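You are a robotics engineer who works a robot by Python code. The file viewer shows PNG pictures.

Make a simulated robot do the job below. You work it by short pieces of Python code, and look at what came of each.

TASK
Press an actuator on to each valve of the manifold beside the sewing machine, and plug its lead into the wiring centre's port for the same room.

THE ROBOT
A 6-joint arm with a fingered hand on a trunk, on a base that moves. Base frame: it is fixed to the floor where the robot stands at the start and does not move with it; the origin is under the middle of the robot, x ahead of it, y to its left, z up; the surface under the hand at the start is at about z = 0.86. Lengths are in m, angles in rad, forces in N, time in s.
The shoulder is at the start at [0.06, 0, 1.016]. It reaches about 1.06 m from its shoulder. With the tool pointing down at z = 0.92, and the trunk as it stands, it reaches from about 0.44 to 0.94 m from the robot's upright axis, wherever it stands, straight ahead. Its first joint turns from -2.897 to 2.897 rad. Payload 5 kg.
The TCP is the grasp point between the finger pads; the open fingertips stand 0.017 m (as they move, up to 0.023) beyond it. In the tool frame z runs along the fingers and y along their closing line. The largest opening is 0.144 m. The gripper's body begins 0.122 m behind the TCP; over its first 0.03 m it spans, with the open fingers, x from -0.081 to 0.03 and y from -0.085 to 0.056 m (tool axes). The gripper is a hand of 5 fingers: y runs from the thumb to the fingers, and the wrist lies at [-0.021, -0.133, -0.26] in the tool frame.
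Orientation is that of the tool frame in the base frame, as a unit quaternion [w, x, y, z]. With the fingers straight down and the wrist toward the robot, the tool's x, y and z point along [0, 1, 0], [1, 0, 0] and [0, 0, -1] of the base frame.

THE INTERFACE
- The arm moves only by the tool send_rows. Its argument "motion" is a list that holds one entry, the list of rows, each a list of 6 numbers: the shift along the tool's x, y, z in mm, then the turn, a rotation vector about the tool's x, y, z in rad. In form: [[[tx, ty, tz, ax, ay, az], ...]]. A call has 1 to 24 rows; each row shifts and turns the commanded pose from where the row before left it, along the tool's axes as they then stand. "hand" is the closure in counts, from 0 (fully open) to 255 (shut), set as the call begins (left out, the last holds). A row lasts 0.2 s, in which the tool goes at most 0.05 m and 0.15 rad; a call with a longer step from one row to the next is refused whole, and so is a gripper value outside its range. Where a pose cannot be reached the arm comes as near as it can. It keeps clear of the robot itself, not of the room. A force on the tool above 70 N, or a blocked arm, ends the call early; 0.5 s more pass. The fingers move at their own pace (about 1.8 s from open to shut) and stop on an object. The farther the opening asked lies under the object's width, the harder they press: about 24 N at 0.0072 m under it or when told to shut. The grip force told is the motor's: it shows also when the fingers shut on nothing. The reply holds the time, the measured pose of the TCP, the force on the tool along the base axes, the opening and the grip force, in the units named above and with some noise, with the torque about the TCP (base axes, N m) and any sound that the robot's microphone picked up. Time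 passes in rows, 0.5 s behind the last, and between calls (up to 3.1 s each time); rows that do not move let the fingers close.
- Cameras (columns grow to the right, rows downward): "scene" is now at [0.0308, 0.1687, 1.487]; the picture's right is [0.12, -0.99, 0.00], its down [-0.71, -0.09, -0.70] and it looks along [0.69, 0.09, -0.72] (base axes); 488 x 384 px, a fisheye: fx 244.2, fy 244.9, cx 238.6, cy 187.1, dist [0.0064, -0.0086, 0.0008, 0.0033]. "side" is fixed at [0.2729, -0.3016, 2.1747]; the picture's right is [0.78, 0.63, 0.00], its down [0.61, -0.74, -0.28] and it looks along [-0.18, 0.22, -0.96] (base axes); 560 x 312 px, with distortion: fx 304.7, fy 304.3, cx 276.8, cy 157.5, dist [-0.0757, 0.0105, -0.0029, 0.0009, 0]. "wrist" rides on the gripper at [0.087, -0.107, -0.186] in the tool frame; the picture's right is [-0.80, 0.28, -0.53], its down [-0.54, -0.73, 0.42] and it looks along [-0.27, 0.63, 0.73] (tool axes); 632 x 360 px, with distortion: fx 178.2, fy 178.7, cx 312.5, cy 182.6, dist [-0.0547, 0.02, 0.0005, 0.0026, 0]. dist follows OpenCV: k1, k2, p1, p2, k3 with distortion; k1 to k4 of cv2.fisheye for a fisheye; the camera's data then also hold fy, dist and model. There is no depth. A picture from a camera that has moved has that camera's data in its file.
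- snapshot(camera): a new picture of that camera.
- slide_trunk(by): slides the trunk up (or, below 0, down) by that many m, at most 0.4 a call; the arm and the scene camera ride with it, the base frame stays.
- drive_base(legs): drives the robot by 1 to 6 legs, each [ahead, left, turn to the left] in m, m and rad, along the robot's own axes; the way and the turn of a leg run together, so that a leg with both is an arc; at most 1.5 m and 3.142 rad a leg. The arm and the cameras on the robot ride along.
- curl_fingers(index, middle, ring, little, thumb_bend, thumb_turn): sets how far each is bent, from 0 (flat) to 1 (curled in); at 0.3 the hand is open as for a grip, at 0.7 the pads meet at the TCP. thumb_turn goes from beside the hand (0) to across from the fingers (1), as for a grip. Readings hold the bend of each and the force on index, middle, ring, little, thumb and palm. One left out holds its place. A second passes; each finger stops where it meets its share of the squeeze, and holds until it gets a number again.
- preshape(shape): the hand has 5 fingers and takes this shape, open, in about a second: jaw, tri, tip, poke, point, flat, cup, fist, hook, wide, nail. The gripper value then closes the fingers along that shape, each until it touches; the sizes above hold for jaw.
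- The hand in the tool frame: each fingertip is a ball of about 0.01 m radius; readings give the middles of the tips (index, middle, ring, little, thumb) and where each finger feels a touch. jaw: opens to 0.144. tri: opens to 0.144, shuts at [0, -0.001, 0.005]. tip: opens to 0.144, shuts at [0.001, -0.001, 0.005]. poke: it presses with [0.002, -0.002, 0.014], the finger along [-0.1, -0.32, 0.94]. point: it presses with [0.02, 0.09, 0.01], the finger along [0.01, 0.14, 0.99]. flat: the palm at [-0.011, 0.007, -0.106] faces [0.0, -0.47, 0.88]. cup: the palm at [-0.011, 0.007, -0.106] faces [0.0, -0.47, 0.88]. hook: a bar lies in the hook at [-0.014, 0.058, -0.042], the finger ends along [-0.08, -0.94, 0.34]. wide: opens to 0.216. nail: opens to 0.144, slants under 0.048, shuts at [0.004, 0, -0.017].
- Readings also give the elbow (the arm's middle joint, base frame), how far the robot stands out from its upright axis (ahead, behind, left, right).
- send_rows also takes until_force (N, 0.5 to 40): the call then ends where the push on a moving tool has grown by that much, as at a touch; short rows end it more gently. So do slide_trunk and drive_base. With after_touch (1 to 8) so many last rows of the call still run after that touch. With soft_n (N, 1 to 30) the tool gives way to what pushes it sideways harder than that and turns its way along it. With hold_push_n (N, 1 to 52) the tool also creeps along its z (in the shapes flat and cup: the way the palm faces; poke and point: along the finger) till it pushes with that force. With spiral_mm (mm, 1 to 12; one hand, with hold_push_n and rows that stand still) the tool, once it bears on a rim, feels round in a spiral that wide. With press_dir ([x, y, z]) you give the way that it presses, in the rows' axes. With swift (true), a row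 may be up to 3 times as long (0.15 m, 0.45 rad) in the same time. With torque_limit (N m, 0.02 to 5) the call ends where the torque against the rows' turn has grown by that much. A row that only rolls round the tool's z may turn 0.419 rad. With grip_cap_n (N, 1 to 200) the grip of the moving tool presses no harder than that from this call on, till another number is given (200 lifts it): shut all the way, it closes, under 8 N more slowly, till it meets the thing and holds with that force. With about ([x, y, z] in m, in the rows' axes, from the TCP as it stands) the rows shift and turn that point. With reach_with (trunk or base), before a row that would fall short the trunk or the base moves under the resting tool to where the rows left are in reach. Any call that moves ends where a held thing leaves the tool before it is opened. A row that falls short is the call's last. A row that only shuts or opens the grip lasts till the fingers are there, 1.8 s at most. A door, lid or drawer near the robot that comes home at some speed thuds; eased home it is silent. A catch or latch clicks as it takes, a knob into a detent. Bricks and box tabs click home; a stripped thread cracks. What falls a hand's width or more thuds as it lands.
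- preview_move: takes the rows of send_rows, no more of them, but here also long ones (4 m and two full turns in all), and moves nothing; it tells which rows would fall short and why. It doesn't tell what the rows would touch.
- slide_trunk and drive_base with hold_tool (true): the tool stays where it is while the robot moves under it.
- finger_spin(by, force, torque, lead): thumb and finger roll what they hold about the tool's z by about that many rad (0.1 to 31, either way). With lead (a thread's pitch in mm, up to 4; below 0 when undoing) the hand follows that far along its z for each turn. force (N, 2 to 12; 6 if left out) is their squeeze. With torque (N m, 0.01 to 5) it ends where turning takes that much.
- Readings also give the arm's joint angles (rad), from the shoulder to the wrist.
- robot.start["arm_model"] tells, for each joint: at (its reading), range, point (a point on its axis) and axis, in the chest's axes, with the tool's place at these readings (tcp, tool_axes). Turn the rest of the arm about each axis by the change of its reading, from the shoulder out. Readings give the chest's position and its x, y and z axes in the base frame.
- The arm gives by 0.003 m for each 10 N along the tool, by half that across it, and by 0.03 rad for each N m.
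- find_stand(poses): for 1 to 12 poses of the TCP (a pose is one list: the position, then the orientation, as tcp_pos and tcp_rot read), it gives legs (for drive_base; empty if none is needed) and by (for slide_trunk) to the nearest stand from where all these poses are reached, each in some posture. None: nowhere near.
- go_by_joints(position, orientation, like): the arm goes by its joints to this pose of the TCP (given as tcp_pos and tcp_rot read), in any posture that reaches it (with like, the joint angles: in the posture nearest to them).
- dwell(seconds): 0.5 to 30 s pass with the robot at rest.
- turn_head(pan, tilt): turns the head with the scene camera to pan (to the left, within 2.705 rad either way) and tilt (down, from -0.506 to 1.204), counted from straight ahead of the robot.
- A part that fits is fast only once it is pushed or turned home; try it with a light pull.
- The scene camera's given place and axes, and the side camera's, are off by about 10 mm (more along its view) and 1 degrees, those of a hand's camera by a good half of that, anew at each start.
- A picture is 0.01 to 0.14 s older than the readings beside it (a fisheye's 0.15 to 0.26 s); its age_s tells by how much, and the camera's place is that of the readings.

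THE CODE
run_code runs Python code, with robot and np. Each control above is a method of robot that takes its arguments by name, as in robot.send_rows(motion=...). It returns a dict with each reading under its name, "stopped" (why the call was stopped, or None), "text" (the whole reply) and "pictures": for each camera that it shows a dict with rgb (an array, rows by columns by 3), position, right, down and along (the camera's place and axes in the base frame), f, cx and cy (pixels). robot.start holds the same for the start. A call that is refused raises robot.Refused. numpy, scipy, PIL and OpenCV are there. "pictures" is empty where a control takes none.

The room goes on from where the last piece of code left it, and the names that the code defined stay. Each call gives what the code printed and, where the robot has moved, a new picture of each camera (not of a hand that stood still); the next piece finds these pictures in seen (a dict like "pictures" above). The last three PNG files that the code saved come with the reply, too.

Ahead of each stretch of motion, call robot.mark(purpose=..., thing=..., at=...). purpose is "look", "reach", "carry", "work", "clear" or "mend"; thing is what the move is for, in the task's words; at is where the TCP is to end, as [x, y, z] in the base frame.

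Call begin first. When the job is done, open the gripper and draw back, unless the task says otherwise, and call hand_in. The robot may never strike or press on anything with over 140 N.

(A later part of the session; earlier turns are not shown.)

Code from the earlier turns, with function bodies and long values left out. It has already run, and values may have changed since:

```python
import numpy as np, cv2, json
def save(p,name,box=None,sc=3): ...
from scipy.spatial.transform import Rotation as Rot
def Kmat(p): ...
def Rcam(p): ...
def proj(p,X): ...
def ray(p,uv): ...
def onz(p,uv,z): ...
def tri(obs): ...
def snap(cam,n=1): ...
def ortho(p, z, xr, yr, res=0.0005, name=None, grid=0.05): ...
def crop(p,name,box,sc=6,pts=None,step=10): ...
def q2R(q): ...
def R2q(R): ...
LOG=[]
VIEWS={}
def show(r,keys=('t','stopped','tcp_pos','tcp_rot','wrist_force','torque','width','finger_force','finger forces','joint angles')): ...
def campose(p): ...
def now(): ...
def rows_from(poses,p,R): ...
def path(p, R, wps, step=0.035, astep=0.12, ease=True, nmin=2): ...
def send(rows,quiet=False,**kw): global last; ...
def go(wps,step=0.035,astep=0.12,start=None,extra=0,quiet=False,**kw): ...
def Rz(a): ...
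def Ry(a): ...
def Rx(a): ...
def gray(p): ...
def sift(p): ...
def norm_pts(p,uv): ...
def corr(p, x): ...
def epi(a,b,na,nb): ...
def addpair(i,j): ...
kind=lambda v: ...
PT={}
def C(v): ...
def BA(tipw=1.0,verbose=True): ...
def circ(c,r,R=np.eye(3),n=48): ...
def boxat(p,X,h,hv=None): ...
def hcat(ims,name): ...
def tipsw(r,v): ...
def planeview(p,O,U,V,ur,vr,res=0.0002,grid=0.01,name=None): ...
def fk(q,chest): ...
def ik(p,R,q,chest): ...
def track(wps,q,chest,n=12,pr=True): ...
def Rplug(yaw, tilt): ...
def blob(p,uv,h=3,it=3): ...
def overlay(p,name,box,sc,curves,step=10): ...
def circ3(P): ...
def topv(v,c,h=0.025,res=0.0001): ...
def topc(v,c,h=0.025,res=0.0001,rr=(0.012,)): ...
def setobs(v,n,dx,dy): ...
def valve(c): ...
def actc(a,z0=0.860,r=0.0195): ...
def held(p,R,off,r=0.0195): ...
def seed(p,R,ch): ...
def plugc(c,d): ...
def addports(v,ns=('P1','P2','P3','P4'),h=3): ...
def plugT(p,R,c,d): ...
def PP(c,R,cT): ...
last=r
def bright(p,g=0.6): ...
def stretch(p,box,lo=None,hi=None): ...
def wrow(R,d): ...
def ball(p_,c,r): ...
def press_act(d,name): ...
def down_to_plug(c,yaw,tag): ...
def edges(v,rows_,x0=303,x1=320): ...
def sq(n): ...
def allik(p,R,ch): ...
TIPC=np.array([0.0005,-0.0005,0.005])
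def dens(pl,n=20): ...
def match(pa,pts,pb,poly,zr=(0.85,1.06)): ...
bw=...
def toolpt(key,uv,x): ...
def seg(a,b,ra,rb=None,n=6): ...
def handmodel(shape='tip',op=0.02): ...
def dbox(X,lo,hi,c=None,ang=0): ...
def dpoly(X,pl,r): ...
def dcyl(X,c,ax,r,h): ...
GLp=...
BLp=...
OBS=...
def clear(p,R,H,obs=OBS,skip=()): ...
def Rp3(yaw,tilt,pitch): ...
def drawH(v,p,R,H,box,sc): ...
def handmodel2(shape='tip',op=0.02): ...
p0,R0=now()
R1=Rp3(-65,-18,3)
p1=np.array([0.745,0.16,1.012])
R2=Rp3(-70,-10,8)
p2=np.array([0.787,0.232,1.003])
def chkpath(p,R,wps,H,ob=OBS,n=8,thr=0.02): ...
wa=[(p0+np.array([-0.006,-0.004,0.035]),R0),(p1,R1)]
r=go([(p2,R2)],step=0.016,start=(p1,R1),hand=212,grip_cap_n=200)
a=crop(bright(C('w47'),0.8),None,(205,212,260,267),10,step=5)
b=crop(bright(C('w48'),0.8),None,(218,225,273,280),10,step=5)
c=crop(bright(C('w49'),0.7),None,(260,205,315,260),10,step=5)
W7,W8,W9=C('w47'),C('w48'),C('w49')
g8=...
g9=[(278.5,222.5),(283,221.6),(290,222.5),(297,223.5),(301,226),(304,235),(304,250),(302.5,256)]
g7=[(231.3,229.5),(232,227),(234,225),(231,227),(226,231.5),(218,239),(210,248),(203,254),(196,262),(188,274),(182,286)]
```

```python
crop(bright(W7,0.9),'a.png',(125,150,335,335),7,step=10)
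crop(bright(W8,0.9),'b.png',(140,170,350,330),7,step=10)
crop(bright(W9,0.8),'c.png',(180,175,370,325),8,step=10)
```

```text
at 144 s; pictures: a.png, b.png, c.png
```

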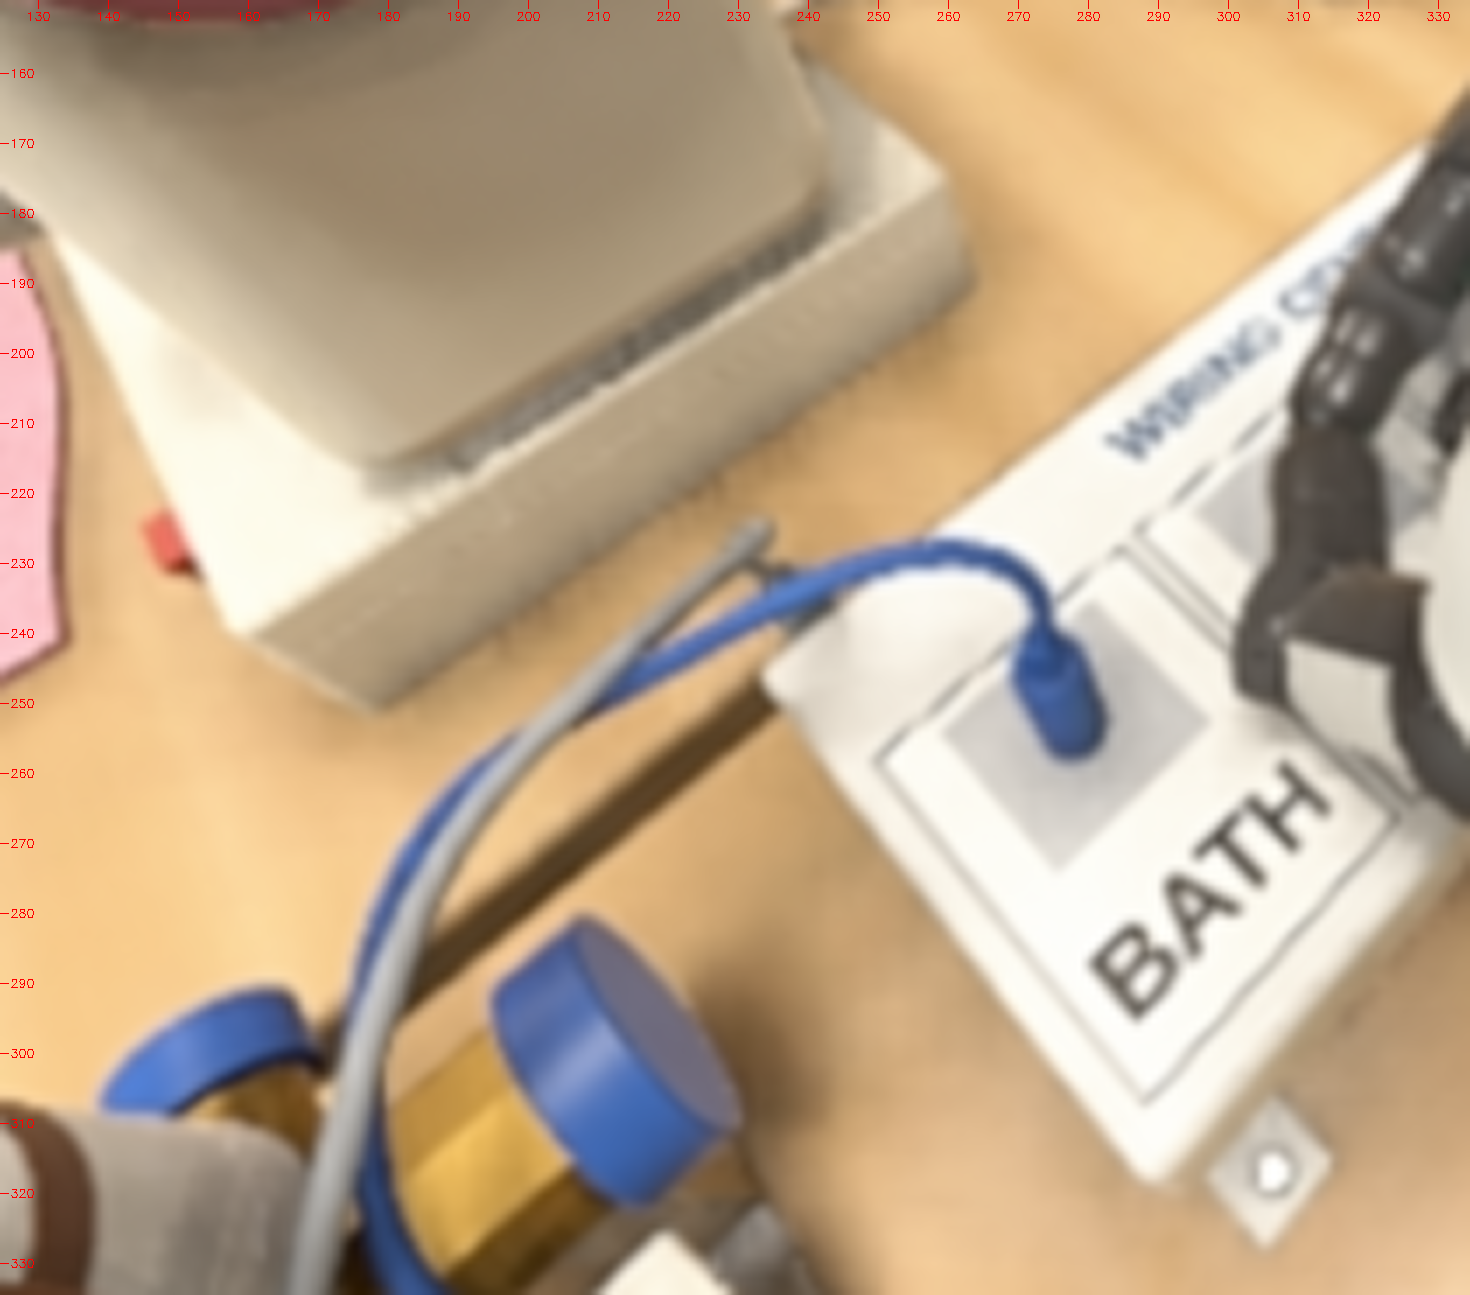

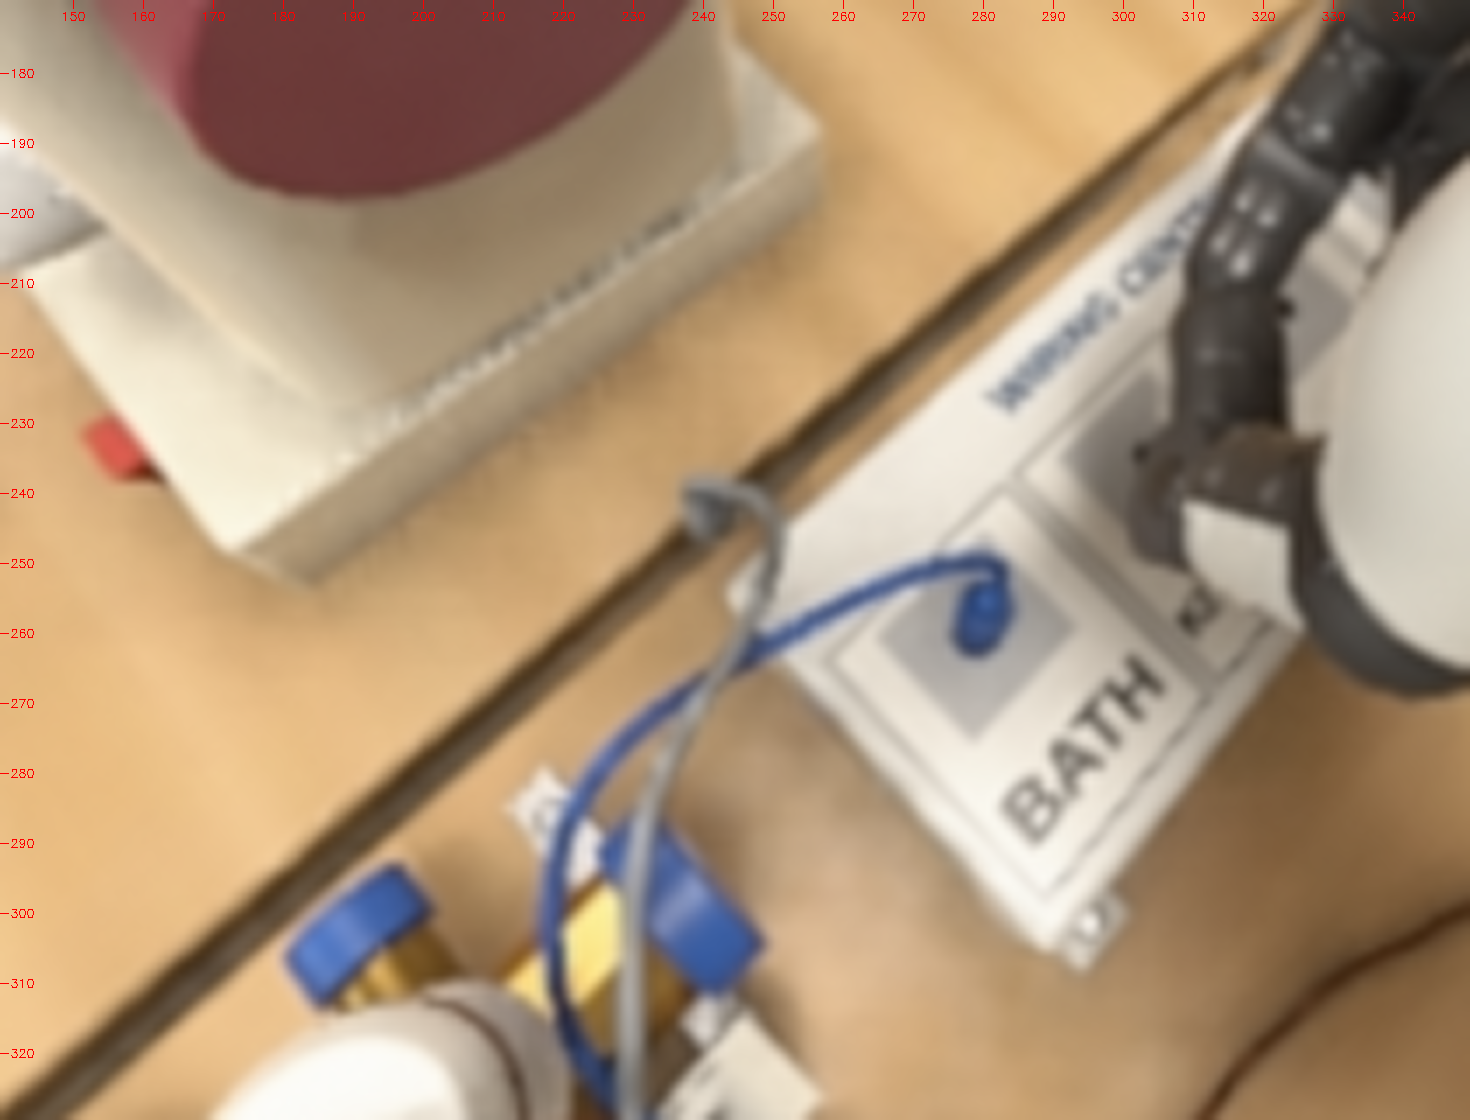

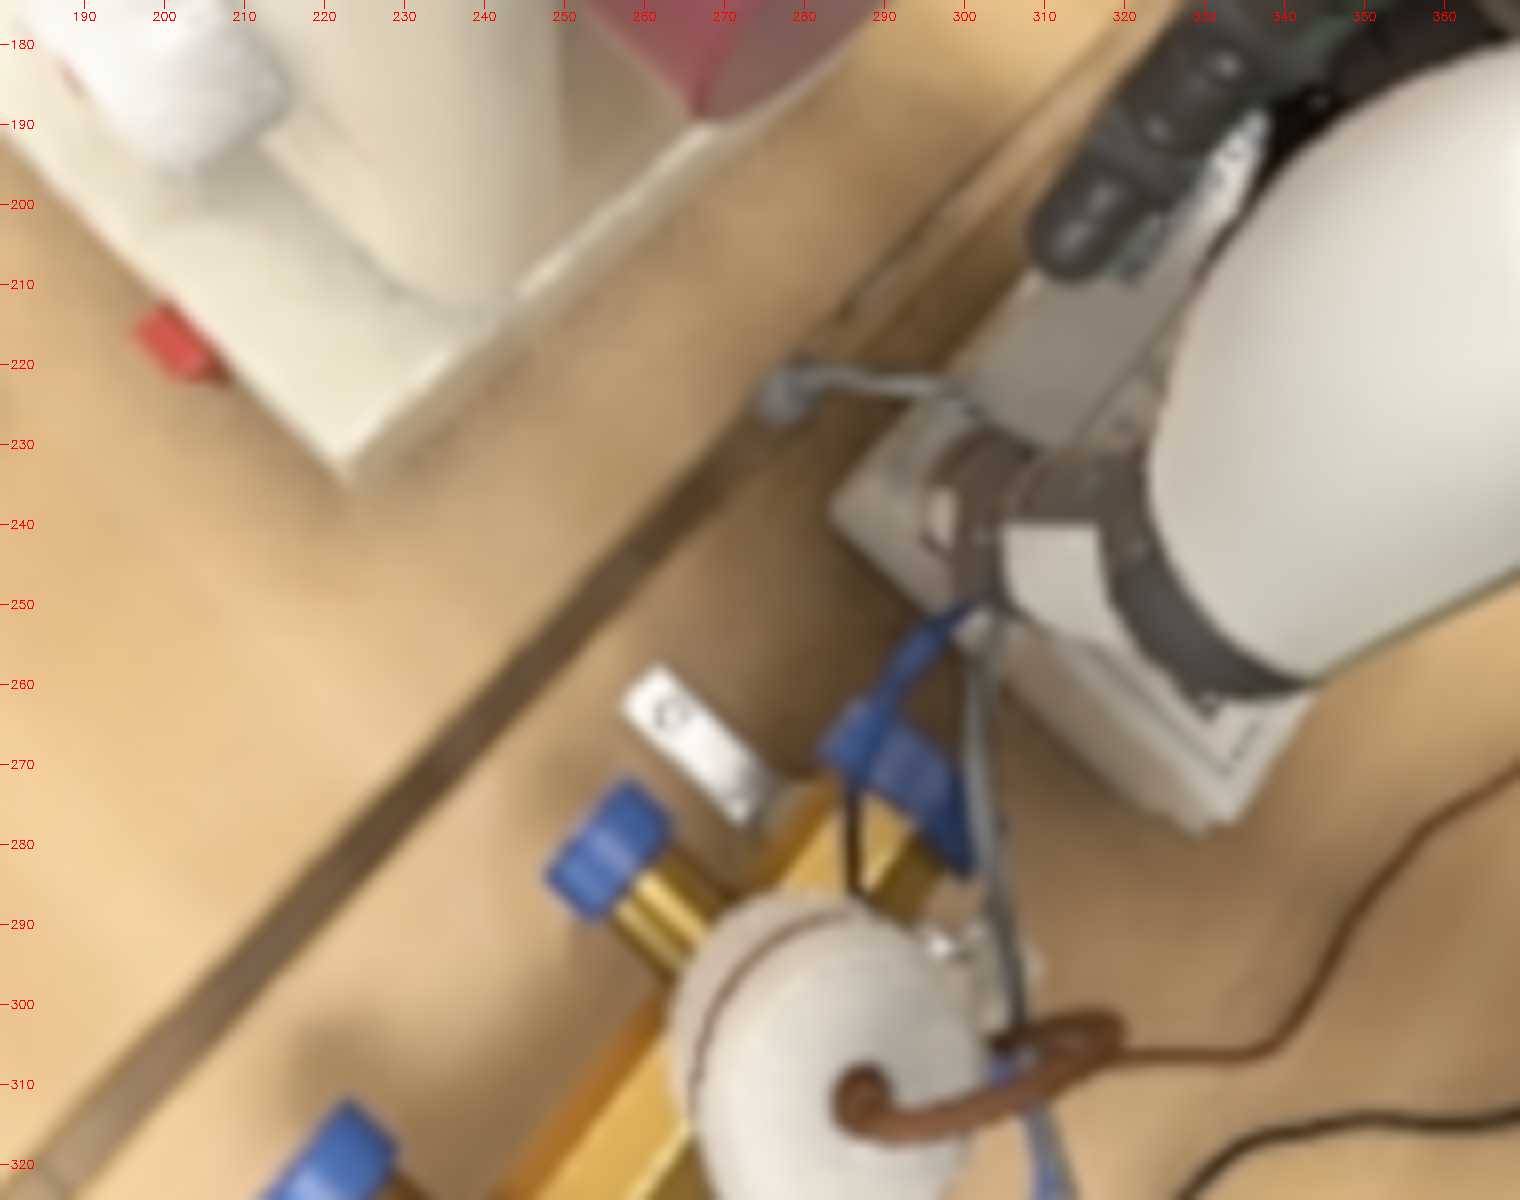

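```python
from scipy.optimize import least_squares
def shiftv(v,x):
    q=dict(v); Rr=Rot.from_rotvec(x[3:]).as_matrix(); q['position']=np.array(v['position'])+x[:3]
    for k in ('right','down','along'): q[k]=Rr@np.array(v[k])
    return q
def ba(views,L,sp=0.002,sr=0.008):
    names=list(views); X0=[]
    for o,pr in L:
        if len(o)>1: X0.append(tri([(views[k],uv) for k,uv in o.items()])[0])
        else:
            k=list(o)[0]; X0.append(onz(views[k],o[k],pr[2]))
    n=len(names)
    def f(x):
        V={k:shiftv(views[k],x[6*i:6*i+6]) for i,k in enumerate(names)}; X=x[6*n:].reshape(-1,3); e=[]
        for (o,pr),P in zip(L,X):
            for k,uv in o.items(): e+=list((proj(V[k],P)[0]-uv)/0.5)
            if pr is not None:
                e+=[(P[j]-pr[j])/0.0007 for j in range(3) if pr[j] is not None]
        for i in range(n): e+=list(x[6*i:6*i+3]/sp)+list(x[6*i+3:6*i+6]/sr)
        return np.array(e)
    s=least_squares(f,np.r_[np.zeros(6*n),np.ravel(X0)],x_scale=0.001,loss='soft_l1')
    V={k:shiftv(views[k],s.x[6*i:6*i+6]) for i,k in enumerate(names)}; X=s.x[6*n:].reshape(-1,3)
    for i,k in enumerate(names): print(k,(s.x[6*i:6*i+6]*1000).round(1))
    for (o,pr),P in zip(L,X): print(P.round(4),[(proj(V[k],P)[0]-uv).round(1).tolist() for k,uv in o.items()])
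    return V,X,{k:s.x[6*i:6*i+6] for i,k in enumerate(names)}
zt=(None,None,0.9158); z0=(None,None,0.861); print(PT)
P1=np.array(list(PT.values())[0] if isinstance(PT,dict) else PT[0])
L=[({'a':(232.9,246.4),'b':(242.8,254.3),'c':(282.8,238.5)},zt),({'a':(289.2,319.3),'b':(289,305.5),'c':(333.7,277.5)},zt),({'a':(287.8,307.3),'b':(288.7,297.5),'c':(333,271.3)},zt),
({'a':(158.5,240.8),'b':(172.3,248.5),'c':(222.3,234)},None),({'a':(178,251.5),'b':(184,253.2),'c':(223.8,236)},z0),({'a':(144.3,225),'b':(151,231.8),'c':(196,215.8)},None),
({'b':(217.7,286.3),'c':(263.4,263.6)},(None,None,0.864)),({'a':(285.5,213),'b':(283,226.7),'c':(320.5,208)},zt),({'a':(249.5,258.3),'b':(257.3,263.7)},zt),
({'a':(259,254.3),'b':(264.5,261)},zt),({'a':(275.5,274),'b':(278.3,275.5)},zt),({'a':(297.5,252.5),'b':(293.5,259.3)},zt),({'a':(278.2,253.3),'b':(279,260.2)},tuple(P1)),({'b':(302.7,234.5)},(0.7424,0.1509,0.9158)),
({'a':(260.3,175),'b':(257.3,188)},None),({'a':(306.3,317),'b':(295.7,302.3)},(None,None,0.865))]
V,XL,dx=ba({'a':W7,'b':W8,'c':W9},L)
print('plug top',tri([(V['a'],(235.8,233.5)),(V['b'],(240.3,241.8)),(V['c'],(277.8,224.3))]))
print('knee',tri([(V['a'],(231.3,229.5)),(V['b'],(238.8,239.3)),(V['c'],(278.5,222.5))]))
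print('8-7'); X87=match(V['b'],g8,V['a'],g7,(0.88,1.01))
print('9-7'); X97=match(V['c'],g9[:5],V['a'],g7,(0.88,1.01))
```

```text
{'Ablack': array([0.4929, 0.5197, 0.9126]), 'Ablue': array([0.6204, 0.0815, 0.9125]), 'Abrown': array([0.5412, 0.4582, 0.9126]), 'Agrey': array([0.4667, 0.4592, 0.9125]), 'Cnl': array([0.3965, 0.5596, 0.855 ]), 'Cnr': array([ 0.4237, -0.0288,  0.855 ]), 'Lnl': array([0.6842, 0.5527, 0.9122]), 'Lnr': array([0.6965, 0.2895, 0.9122]), 'P1': array([0.7396, 0.2108, 0.9158]), 'P2': array([0.7424, 0.1509, 0.9158]), 'P3': array([0.7453, 0.0911, 0.9158]), 'P4': array([0.748 , 0.0311, 0.9158]), 'Tl': array([0.6718, 0.2275, 0.8633]), 'Tr': array([0.6825, 0.0095, 0.8634]), 'V1': array([0.7322, 0.5152, 0.9679]), 'V2': array([0.7346, 0.4535, 0.968 ]), 'V3': array([0.7377, 0.3926, 0.968 ]), 'V4': array([0.741 , 0.3312, 0.968 ]), 'pink': array([0.9355, 0.3692, 0.8624])}
a [-1.4  1.8  1.   5.4  7.1  0.8]
b [-2.2  1.7  0.2  4.1  2.4  3.1]
c [-0.6 -0.4 -0.2  2.1  5.3 -1.8]
[0.7819 0.2512 0.9155] [[-0.4, 0.1], [-0.1, 0.3], [6.3, -2.7]]
[0.676  0.2455 0.9155] [[-0.4, -0.3], [0.3, 0.4], [0.3, 0.0]]
[0.6843 0.2396 0.9159] [[0.3, -0.3], [-0.2, 0.7], [-0.3, -0.0]]
[0.8616 0.3236 0.9079] [[-0.2, 0.2], [0.1, 0.2], [-0.0, -1.1]]
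[0.8637 0.3234 0.861 ] [[0.2, -0.0], [-1.2, 0.2], [0.4, -0.2]]
[0.9117 0.3362 0.8988] [[0.0, -0.2], [0.2, -0.2], [-0.2, 0.9]]
[0.7774 0.3081 0.8641] [[0.4, -0.3], [-0.4, 0.4]]
[0.7741 0.1717 0.9159] [[0.2, -0.3], [-0.0, -0.1], [-0.4, 0.9]]
[0.7549 0.2429 0.9157] [[-0.1, -0.2], [0.2, 0.2]]
[0.7507 0.2319 0.9158] [[-0.1, 0.1], [0.1, -0.2]]
[0.719  0.2301 0.9158] [[0.0, 0.0], [-0.0, -0.0]]
[0.7202 0.1957 0.9158] [[0.1, 0.1], [-0.1, -0.1]]
[0.7356 0.2142 0.9129] [[0.1, 1.2], [-0.1, 0.2]]
[0.7421 0.1514 0.9156] [[0.1, -2.1]]
[0.8721 0.1543 0.9027] [[-0.0, 0.0], [0.0, -0.0]]
[0.6667 0.2311 0.8651] [[0.3, 0.3], [-0.7, -0.6]]
plug top (array([0.8102, 0.2416, 0.887 ]), [array([0.1, 1.5]), array([-1.3, -0.2]), array([ 1., -1.])])
knee (array([0.8114, 0.2424, 0.9015]), [array([0.3, 1.1]), array([-1.4,  0. ]), array([ 1. , -0.9])])
8-7
(239, 239.3) [0.807 0.241 0.911] res 0.1 z range 0.909 0.921
(242, 238.9) [0.801 0.238 0.924] res 0.1 z range 0.922 0.928
(246, 239.7) [0.792 0.236 0.937] res 0.0 z range 0.936 0.939
(248.5, 242) [0.784 0.236 0.949] res 0.1 z range 0.947 0.951
(250.5, 246) [0.775 0.239 0.96 ] res 0.1 z range 0.959 0.965
(249.5, 251) [0.769 0.244 0.971] res 0.2 z range 0.969 0.972
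(247.5, 257) [0.763 0.251 0.977] res 0.2 z range 0.975 0.978
(245, 262) [0.76  0.257 0.979] res 0.1 z range 0.978 0.98
(241, 267.5) [0.758 0.265 0.979] res 0.0 z range 0.978 0.98
(237, 273) [0.756 0.272 0.98 ] res 0.2 z range 0.979 0.981
(234, 279) [0.753 0.278 0.981] res 0.1 z range 0.98 0.981
9-7
(278.5, 222.5) [0.811 0.247 0.908] res 0.2 z range 0.907 0.909
(283, 221.6) [0.807 0.241 0.912] res 0.1 z range 0.911 0.917
(290, 222.5) [0.797 0.238 0.93 ] res 0.0 z range 0.928 0.931
(297, 223.5) [0.788 0.235 0.943] res 0.0 z range 0.943 0.944
(301, 226) [0.782 0.237 0.953] res 0.0 z range 0.952 0.954
at 144 s; pictures: none, as the robot has not moved
```

```python
for r in LOG:
    if 52<r['t']<85: print(r['t'],r.get('shape'),r['tcp_pos'],r['width'],r['finger_force'],r['wrist_force'],np.round(r['joint angles'],2),r['chest position'][2],(r.get('stopped') or '')[:20])
a=ortho(C('sc49'),0.866,(0.38,0.80),(-0.05,0.60),0.0008); b=ortho(C('sd49'),0.866,(0.38,0.80),(-0.05,0.60),0.0008); hcat([a,b],'a.png')
```

```text
58.1 nail [0.6011, 0.528, 0.8777] 0.0263 0.0 [-0.2, -0.2, 0.3] [-0.83  0.34  0.    1.51 -0.8   0.74  1.42] 0.8478 
60.3 nail [0.6002, 0.5255, 0.8556] 0.0263 0.1 [0.3, -0.2, 1.1] [-0.83  0.35  0.    1.56 -0.82  0.69  1.49] 0.8478 stopped in row 9: th
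61.1 nail [0.6006, 0.5255, 0.8556] 0.0263 0.0 [-0.4, 0.1, 2.0] [-0.83  0.35  0.    1.55 -0.82  0.69  1.49] 0.8479 
62.6 nail [0.6004, 0.5269, 0.8544] 0.0084 4.5 [-0.1, -0.6, 3.8] [-0.83  0.35  0.    1.56 -0.82  0.68  1.49] 0.8479 
63.7 nail [0.6016, 0.5262, 0.8772] 0.006 3.1 [0.7, 0.2, 0.6] [-0.83  0.33  0.    1.52 -0.79  0.74  1.43] 0.8478 
65.0 nail [0.6013, 0.526, 0.8769] 0.0048 6.0 [-0.5, -1.5, 0.5] [-0.83  0.33  0.    1.52 -0.79  0.73  1.43] 0.8478 
69.9 nail [0.7437, 0.2117, 1.0168] 0.0038 6.3 [-0.2, -0.2, -0.4] [-0.12  0.1   0.    1.63  0.92  0.83 -2.79] 0.8476 
72.8 nail [0.7514, 0.2131, 0.939] 0.004 6.3 [-0.6, 0.5, -0.5] [-0.11  0.13  0.    1.64  0.96  0.83 -2.85] 0.7869 
74.8 nail [0.7523, 0.2143, 0.9325] 0.0037 14.4 [0.0, 1.4, 1.8] [-0.12  0.14  0.    1.65  0.98  0.82 -2.87] 0.7869 stopped in row 8: th
76.8 nail [0.7515, 0.2142, 0.9288] 0.0041 14.0 [0.3, 2.4, 0.6] [-0.12  0.13  0.    1.67  1.    0.81 -2.89] 0.7868 stopped in row 7: th
78.6 nail [0.7495, 0.2141, 0.9215] 0.0047 13.6 [0.8, 1.8, 15.9] [-0.12  0.14  0.    1.69  1.03  0.8  -2.92] 0.7871 
80.1 nail [0.7514, 0.2147, 0.9238] 0.004 13.6 [-1.1, 0.6, -3.3] [-0.12  0.14  0.    1.68  1.01  0.8  -2.9 ] 0.7869 
82.7 nail [0.601, 0.1703, 1.009] 0.0277 0.1 [0.1, 0.6, 0.1] [-0.27 -0.12  0.    1.54 -0.11  1.1  -1.33] 0.7869
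at 144 s; pictures: a.png
```

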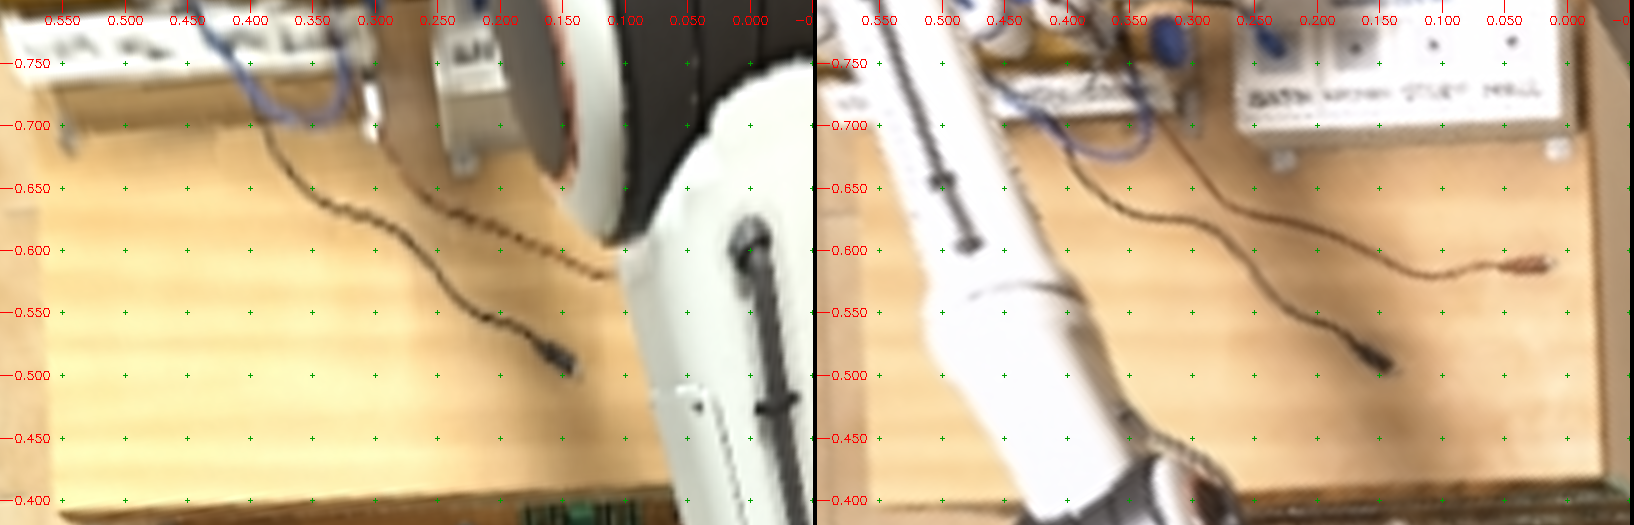

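```python
GLp=np.array([(0.810,0.242,0.89),(0.811,0.243,0.902),(0.807,0.241,0.912),(0.799,0.238,0.927),(0.790,0.2355,0.94),(0.783,0.2365,0.951),(0.775,0.239,0.96),(0.769,0.244,0.971),(0.763,0.251,0.977),(0.758,0.265,0.979),(0.753,0.278,0.981),(0.735,0.297,0.975),(0.715,0.32,0.96)])
b8=[(282.5,251),(277,250),(268,253),(258,257.5),(248,262.5),(238,268),(227,276),(220,287),(218,300),(220,313),(226,324)]
BLp=np.r_[[(0.736,0.214,0.95)],match(V['b'],b8,V['a'],bw,(0.92,1.0))]
SH=np.array([-0.004,0.004,0])
OB2={k:(lambda X_,f=f:f(X_-SH)) for k,f in OBS.items()}; OB2['blead']=lambda X_:dpoly(X_,BLp,0.002); OB2['glead']=lambda X_:dpoly(X_,GLp[6:],0.002)
H=handmodel2('tip',0.024); res=[]
X=GLp[3]
for yaw in range(-100,-55,5):
    for tilt in range(-20,6,5):
        for pitch in (-15,-8,0,8,15):
            R=Rp3(yaw,tilt,pitch); c=clear(X-R@TIPC,R,H,OB2); hard=min(v[0] for k,v in c.items() if 'lead' not in k); soft=min(c['blead'][0],c['glead'][0])
            res.append((min(hard,soft+0.006),yaw,tilt,pitch,{k:(round(v[0]*1000),v[1]) for k,v in c.items() if v[0]<0.02}))
res.sort(key=lambda t:-t[0])
for r_ in res[:12]: print(r_)
```

```text
(282.5, 251) [0.739 0.21  0.964] res 0.0 z range 0.962 0.98
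(277, 250) [0.749 0.208 0.928] res 0.0 z range 0.924 0.98
(268, 253) [0.749 0.229 0.981] res 0.2 z range 0.98 0.983
(258, 257.5) [0.753 0.242 0.98 ] res 0.2 z range 0.979 0.981
(248, 262.5) [0.757 0.255 0.977] res 0.1 z range 0.976 0.978
(238, 268) [0.761 0.267 0.974] res 0.5 z range 0.973 0.977
(227, 276) [0.763 0.282 0.972] res 0.2 z range 0.971 0.973
(220, 287) [0.759 0.295 0.966] res 0.3 z range 0.965 0.967
(218, 300) [0.749 0.305 0.961] res 0.3 z range 0.959 0.962
(220, 313) [0.737 0.312 0.953] res 0.1 z range 0.951 0.954
(226, 324) [0.723 0.315 0.941] res 0.2 z range 0.939 0.943
(np.float64(0.011294974027299369), -75, -10, 15, {'wc': (11, 'ttip'), 'bplug': (16, 'curl'), 'blead': (8, 'curl'), 'glead': (9, 'thumb')})
(np.float64(0.010417601531267822), -75, -15, 15, {'wc': (11, 'ttip'), 'bplug': (12, 'curl'), 'blead': (4, 'thumb'), 'glead': (5, 'thumb')})
(np.float64(0.010257989841463018), -70, -10, 15, {'wheel': (16, 'palm'), 'wc': (10, 'ttip'), 'blead': (7, 'thumb'), 'glead': (7, 'thumb')})
(np.float64(0.01001696427875466), -75, -5, 8, {'wheel': (11, 'palm'), 'wc': (10, 'ttip'), 'bplug': (20, 'curl'), 'blead': (7, 'curl'), 'glead': (15, 'thumb')})
(np.float64(0.009900837712540604), -80, -5, 8, {'wheel': (15, 'palm'), 'machine': (18, 'cam'), 'wc': (11, 'ttip'), 'bplug': (18, 'curl'), 'blead': (4, 'curl'), 'glead': (18, 'thumb')})
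(np.float64(0.009329934601066651), -65, -10, 15, {'wheel': (12, 'palm'), 'wc': (9, 'ttip'), 'blead': (5, 'thumb'), 'glead': (4, 'thumb')})
(np.float64(0.009120910018440002), -75, -10, 8, {'wc': (10, 'ttip'), 'bplug': (15, 'curl'), 'blead': (3, 'curl'), 'glead': (10, 'thumb')})
(np.float64(0.008668332287581007), -80, -5, 0, {'wheel': (15, 'palm'), 'wc': (10, 'ttip'), 'blead': (3, 'curl'), 'glead': (13, 'curl')})
(np.float64(0.008610033518202439), -80, -10, 15, {'machine': (17, 'cam'), 'wc': (12, 'ttip'), 'bplug': (12, 'curl'), 'blead': (3, 'curl'), 'glead': (12, 'thumb')})
(np.float64(0.00853327893262573), -85, -5, 8, {'wheel': (19, 'palm'), 'machine': (10, 'cam'), 'wc': (11, 'itip'), 'bplug': (17, 'curl'), 'blead': (3, 'curl'), 'glead': (17, 'curl')})
(np.float64(0.008523920497003212), -70, -10, 8, {'wheel': (16, 'palm'), 'wc': (9, 'ttip'), 'bplug': (18, 'curl'), 'blead': (4, 'thumb'), 'glead': (7, 'thumb')})
(np.float64(0.008318708590374794), -85, 0, 0, {'wheel': (8, 'palm'), 'wc': (11, 'ttip'), 'blead': (2, 'curl'), 'glead': (15, 'curl')})
at 144 s; pictures: none, as the robot has not moved
```

```python
BLp[2]=(0.744,0.215,0.975)
def fixpose(v,x):
    p,R=campose(v); Rr=Rot.from_rotvec(x[3:]).as_matrix(); o=np.array(v['position']); return o+x[:3]+Rr@(p-o),Rr@R
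pc,Rc=fixpose(VIEWS['w49'],dx['c']); print(pc,campose(VIEWS['w49'])[0],p2)
RG=Rp3(-75,-10,12); XG=GLp[3]
ob=dict(OB2); ob['glead']=lambda X_:dpoly(X_,GLp[3:],0.002)
w1=PP((0.799,0.238,0.962),Rp3(-75,-13,10),TIPC); w2=PP(XG,RG,TIPC)
chkpath(pc,Rc,[w1,w2],handmodel2('tip',0.026),ob,thr=0.025)
print((GLp-w2[0])@RG)
track([w1,w2],np.array(last['joint angles']),np.array(last['chest position']));
```

```text
[0.7843 0.235  1.0019] [0.7862 0.2349 1.0022] [0.787 0.232 1.003]
[0.798 0.236 0.967] {'blead': (14, 'ttip', np.float64(0.5)), 'glead': (11, 'ttip', np.float64(0.5)), 'wheel': (21, 'palm', np.float64(1.0))}
[0.798 0.236 0.932] {'wheel': (20, 'palm', np.float64(0.38)), 'blead': (6, 'curl', np.float64(1.0)), 'glead': (9, 'ttip', np.float64(1.0)), 'wc': (11, 'ttip', np.float64(1.0)), 'bplug': (15, 'curl', np.float64(1.0)), 'cap': (24, 'ttip', np.float64(1.0))}
[[ 0.0056  0.0065  0.0428]
 [ 0.0088  0.0034  0.0316]
 [ 0.0063  0.0021  0.0211]
 [ 0.0005 -0.0005  0.005 ]
 [-0.0064 -0.0034 -0.0091]
 [-0.0109 -0.0086 -0.0203]
 [-0.0163 -0.0151 -0.0292]
 [-0.0189 -0.0238 -0.0392]
 [-0.0217 -0.0333 -0.044 ]
 [-0.0226 -0.0482 -0.043 ]
 [-0.0237 -0.0622 -0.0423]
 [-0.037  -0.084  -0.0339]
 [-0.0528 -0.1082 -0.016 ]]
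[0.7978 0.2363 0.9666] [-0.44  0.85  0.95 -0.96  1.48  1.52] sv 0.065 min 0.062 err 0.0000 
[0.7981 0.2362 0.9316] [-0.42  0.92  0.91 -0.92  1.49  1.48] sv 0.061 min 0.061 err 0.0000
at 144 s; pictures: none, as the robot has not moved
```

```python
robot.mark(purpose='mend',thing='grey KITCHEN lead behind the wiring centre',at=[0.798,0.236,0.932])
w1b=PP((0.799,0.238,0.948),Rp3(-75,-11,11.5),TIPC)
r=go([w1,w1b],step=0.016,start=(pc,Rc),extra=1)
VIEWS['w50']=snap('wrist',16); print(r['fingertips'])
W10=C('w50')
a=overlay(bright(W10,0.7),None,(250,170,350,280),8,[GLp,XG[None]]); b=crop(bright(W10,0.7),None,(250,170,350,280),8,step=10); hcat([a,b],'a.png')
crop(bright(W10,0.8),'b.png',(150,170,370,340),7,step=10);
```

```text
t : 145.9
stopped : None
tcp_pos : [0.8023, 0.2358, 0.9529]
tcp_rot : [-0.111, 0.98, 0.143, 0.085]
wrist_force : [0.3, -0.2, -0.1]
torque : [0.02, -0.02, 0.02]
width : 0.0246
finger_force : 0.1
finger forces : [0.0, 0.1, 0.0, 0.1, 0.1, 0.1]
joint angles : [-0.422, 0.885, 0.0, 0.918, -0.93, 1.489, 1.478]
  + joints allow a turn about the tool's z of : [0.349, -1.047]
[[0.0, 0.0209, 0.005], [-0.0131, -0.0045, -0.0665], [-0.0366, -0.0097, -0.0782], [-0.0518, -0.0115, -0.0867], [-0.0001, -0.024, 0.0038]]
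at 146 s; pictures: scene, wrist, side, a.png, b.png
```

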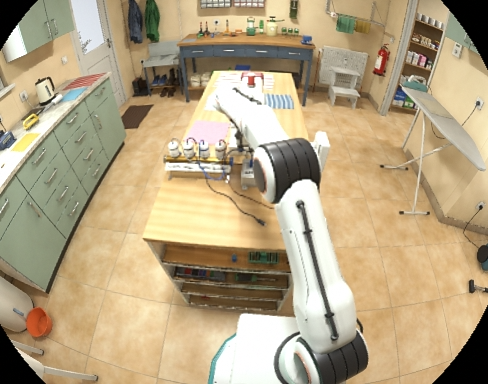

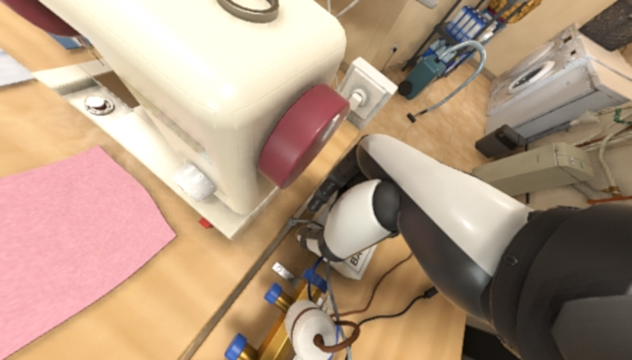

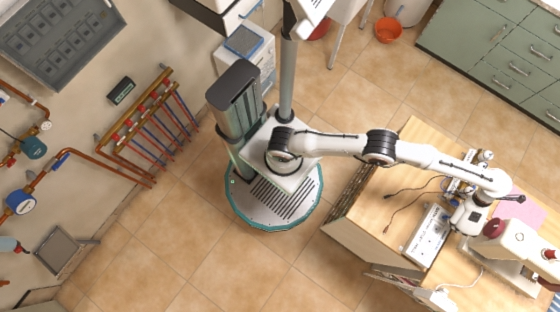

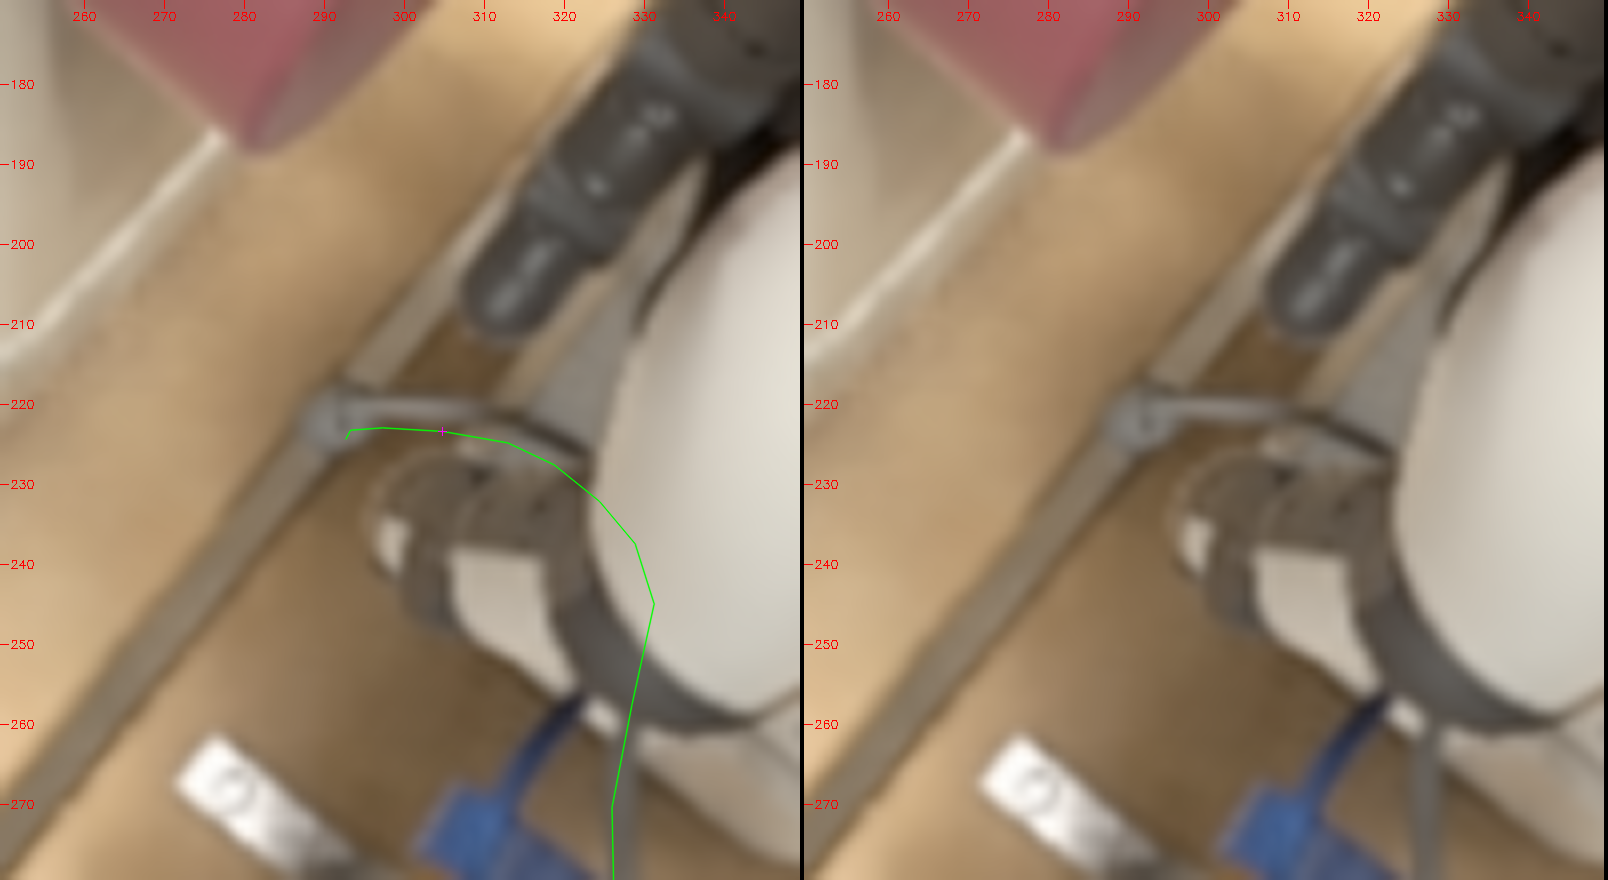

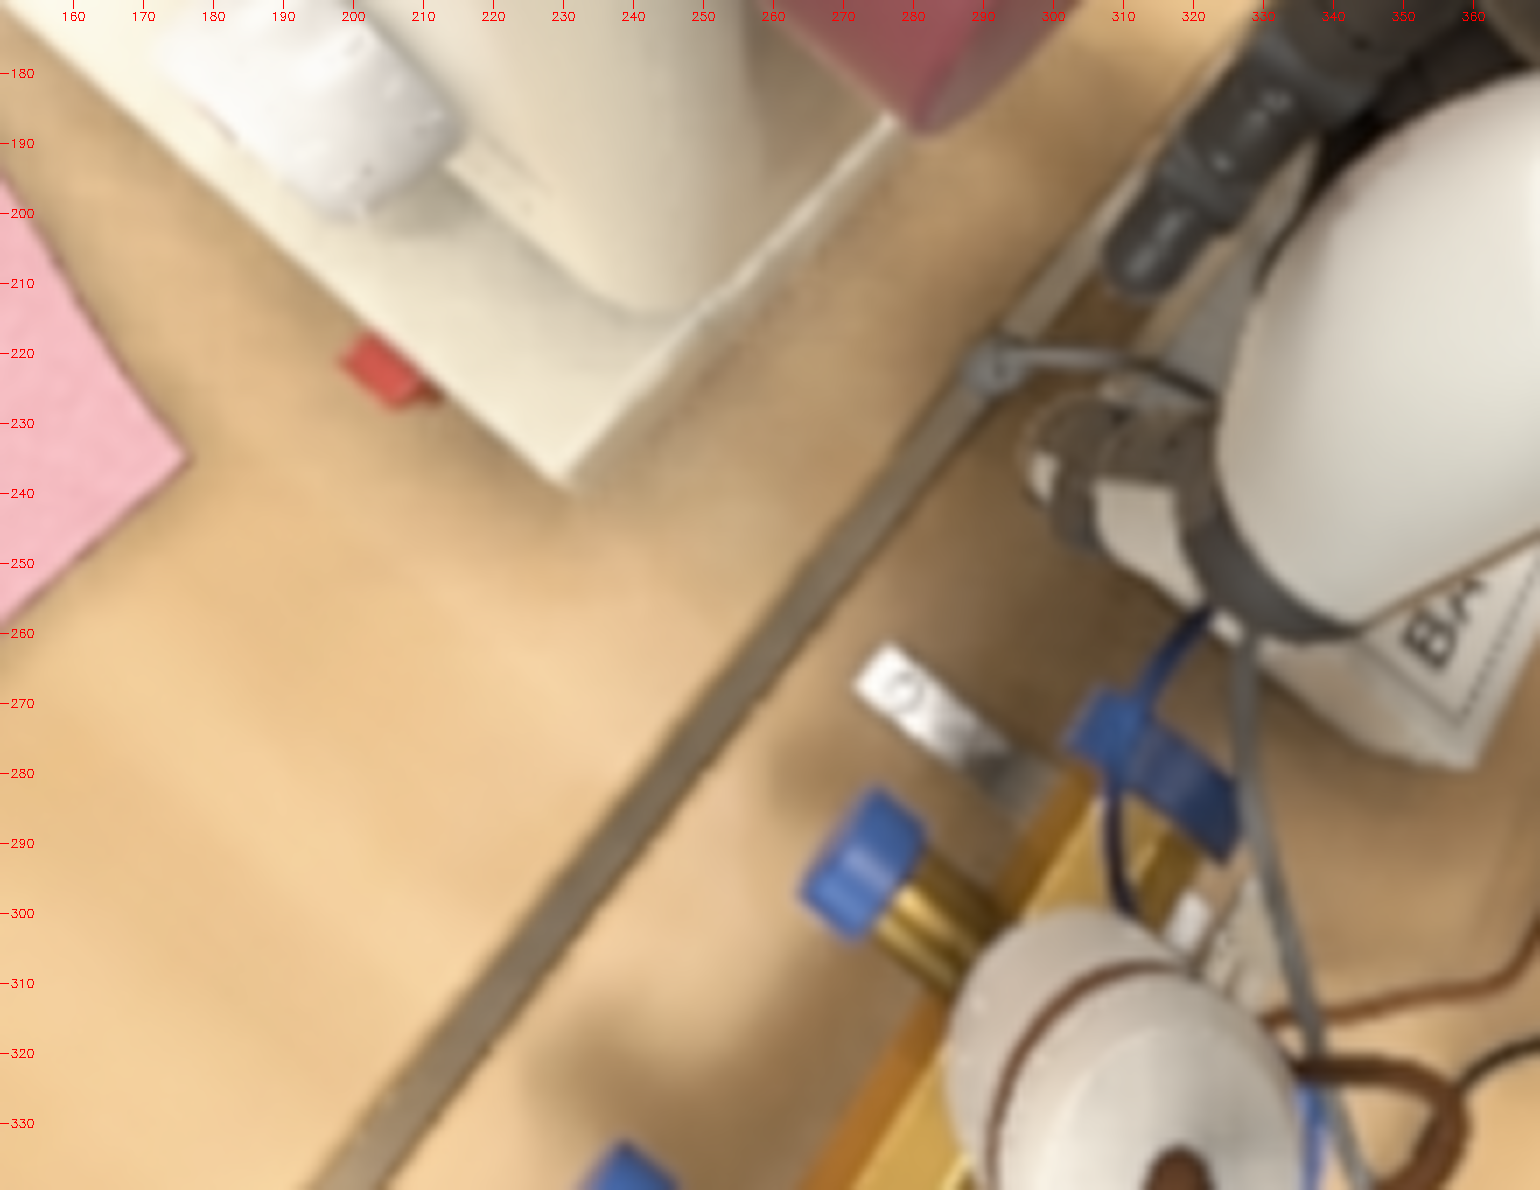

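```python
L[0][0].pop('c',None)
L[1][0]['d']=(360,279.3); L[2][0]['d']=(357.8,273.5); L[3][0]['d']=(229.7,239); L[5][0]['d']=(197.7,221.3); L[6][0]['d']=(279,268.3)
L2=L+[({'b':(211.5,284.7),'c':(256.5,262.5),'d':(271,267.3)},(None,None,0.863)),({'b':(217.3,279),'c':(261.8,257),'d':(276.3,261)},(None,None,0.863))]
V,XL,dx=ba({'a':W7,'b':W8,'c':W9,'d':W10},L2)
print('plug top',tri([(V['a'],(235.8,233.5)),(V['b'],(240.3,241.8)),(V['c'],(277.8,224.3)),(V['d'],(291.3,222))]))
g10=[(293,220.5),(298,220.3),(305,220.7),(311,221.5),(317,223.6),(322.5,226.3)]
print('10-7'); Xa=match(V['d'],g10,V['a'],g7,(0.88,1.01))
print('10-8'); Xb=match(V['d'],g10,V['b'],g8,(0.88,1.01))
print('8-7'); X87=match(V['b'],g8[:6],V['a'],g7,(0.88,1.01))
pc,Rc=fixpose(VIEWS['w50'],dx['d']); print(pc,campose(VIEWS['w50'])[0],w1b[0])
print('index tip px',proj(V['d'],pc+Rc@np.array(r['fingertips'][0])),'thumb',proj(V['d'],pc+Rc@np.array(r['fingertips'][4])))
```

```text
a [-0.9  1.4  1.   4.   6.5 -0.4]
b [-2.2  1.4  0.2  2.4  0.1  2.4]
c [-0.4 -0.4 -0.3  1.2  4.  -1.3]
d [-0.4  0.7 -0.1  5.6  4.7  0.3]
[0.7825 0.25   0.9157] [[-0.1, -0.1], [0.1, 0.1]]
[0.6768 0.2447 0.9154] [[-0.4, -0.4], [0.3, 0.4], [0.5, -0.2], [-0.0, 0.4]]
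[0.685  0.2391 0.9159] [[0.1, -0.0], [-0.3, 0.9], [-0.2, -0.1], [0.2, -0.6]]
[0.8626 0.323  0.9075] [[-0.2, 0.4], [0.0, 0.4], [0.1, -1.4], [0.0, -0.3]]
[0.8646 0.3225 0.8609] [[0.1, 0.0], [-1.3, 0.3], [0.6, -0.5]]
[0.9136 0.3355 0.8979] [[0.1, -0.3], [0.1, -0.3], [-0.3, 0.3], [0.1, 0.3]]
[0.778  0.3072 0.8641] [[0.5, -0.1], [-0.1, 0.2], [-0.4, -0.0]]
[0.7748 0.1708 0.9158] [[0.2, -0.3], [-0.1, -0.0], [-0.2, 0.7]]
[0.7556 0.2421 0.9157] [[-0.1, -0.2], [0.2, 0.2]]
[0.7515 0.231  0.9158] [[-0.1, 0.1], [0.1, -0.1]]
[0.7197 0.2293 0.9158] [[0.0, -0.0], [-0.0, 0.0]]
[0.7209 0.1949 0.9158] [[0.1, 0.1], [-0.1, -0.1]]
[0.7363 0.2133 0.9129] [[0.1, 1.1], [-0.1, 0.2]]
[0.742  0.1514 0.9156] [[0.1, -1.5]]
[0.8732 0.1532 0.9025] [[-0.0, 0.0], [0.0, -0.0]]
[0.6674 0.2303 0.8651] [[0.3, 0.3], [-0.7, -0.5]]
[0.7882 0.3138 0.8629] [[-0.2, -0.3], [0.1, 0.1], [0.1, 0.1]]
[0.7884 0.3016 0.8631] [[0.5, -0.2], [-0.2, 0.3], [-0.2, 0.1]]
plug top (array([0.8118, 0.2409, 0.8849]), [array([0.1, 1.8]), array([-1.5, -0.1]), array([ 0.7, -1.2]), array([ 0.6, -0.1])])
10-7
(293, 220.5) [0.813 0.244 0.908] res 0.1 z range 0.907 0.909
(298, 220.3) [0.807 0.24  0.913] res 0.0 z range 0.912 0.917
(305, 220.7) [0.8   0.237 0.927] res 0.1 z range 0.926 0.928
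(311, 221.5) [0.793 0.235 0.937] res 0.1 z range 0.936 0.938
(317, 223.6) [0.786 0.235 0.947] res 0.0 z range 0.947 0.948
(322.5, 226.3) [0.78  0.236 0.957] res 0.1 z range 0.956 0.958
10-8
(293, 220.5) [0.812 0.24  0.892] res 0.8 z range 0.885 0.897
(298, 220.3) [0.807 0.239 0.911] res 0.0 z range 0.905 0.915
(305, 220.7) [0.8   0.238 0.93 ] res 0.0 z range 0.905 0.934
(311, 221.5) [0.793 0.235 0.936] res 0.0 z range 0.932 0.952
(317, 223.6) [0.79  0.243 0.971] res 0.0 z range 0.946 0.974
(322.5, 226.3) [0.78  0.237 0.96 ] res 0.1 z range 0.958 0.962
8-7
(239, 239.3) [0.808 0.24  0.911] res 0.0 z range 0.909 0.92
(242, 238.9) [0.802 0.237 0.924] res 0.0 z range 0.922 0.927
(246, 239.7) [0.793 0.235 0.937] res 0.0 z range 0.936 0.939
(248.5, 242) [0.785 0.235 0.949] res 0.1 z range 0.947 0.951
(250.5, 246) [0.776 0.238 0.96 ] res 0.0 z range 0.959 0.965
(249.5, 251) [0.769 0.244 0.971] res 0.2 z range 0.969 0.972
[0.7993 0.236  0.9534] [0.8007 0.2342 0.9538] [0.798  0.2362 0.9526]
index tip px [[313.0861 205.8117]] thumb [[303.9052 233.8426]]
at 146 s; pictures: none, as the robot has not moved
```

```python
cP=np.array([0.001,-0.002,0.003]); wG=PP((0.7995,0.237,0.928),RG,cP); print(wG[0]-pc)
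r=go([wG],step=0.008,start=(pc,Rc),extra=1,quiet=True); print(r['tcp_pos'],r['wrist_force'],r['finger forces'])
VIEWS['w51']=snap('wrist',8)
r=send([[0.]*6]*3,hand=255,grip_cap_n=12); print(r['fingertips'],r.get('touch'))
VIEWS['w52']=snap('wrist',8)
hcat([crop(bright(VIEWS[k],0.7),None,(270,180,350,270),9,step=10) for k in ('w51','w52')],'a.png')
```

```text
[-0.0005 -0.0019 -0.0231]
[0.8007, 0.2338, 0.9291] [0.4, -0.1, -0.5] [0.1, 0.0, 0.0, 0.0, 0.0, 0.1]
t : 149.1
stopped : None
tcp_pos : [0.8009, 0.2338, 0.929]
tcp_rot : [-0.11, 0.981, 0.142, 0.074]
wrist_force : [-0.3, 0.1, 0.4]
torque : [0.03, 0.02, 0.0]
width : 0.0002
finger_force : 11.8
finger forces : [0.1, 0.0, 0.1, 0.1, 0.1, 0.1]
joint angles : [-0.417, 0.92, 0.0, 0.908, -0.923, 1.484, 1.475]
  + mean force : [0.18, 0.0, 0.53]
  + joints allow a turn about the tool's z of : [0.175, -1.047]
[[0.0029, 0.0062, 0.0063], [-0.0132, -0.0062, -0.0713], [-0.0361, -0.0104, -0.0831], [-0.0506, -0.0102, -0.0915], [0.0004, -0.0112, 0.0049]] None
at 149 s; pictures: scene, wrist, side, a.png
```

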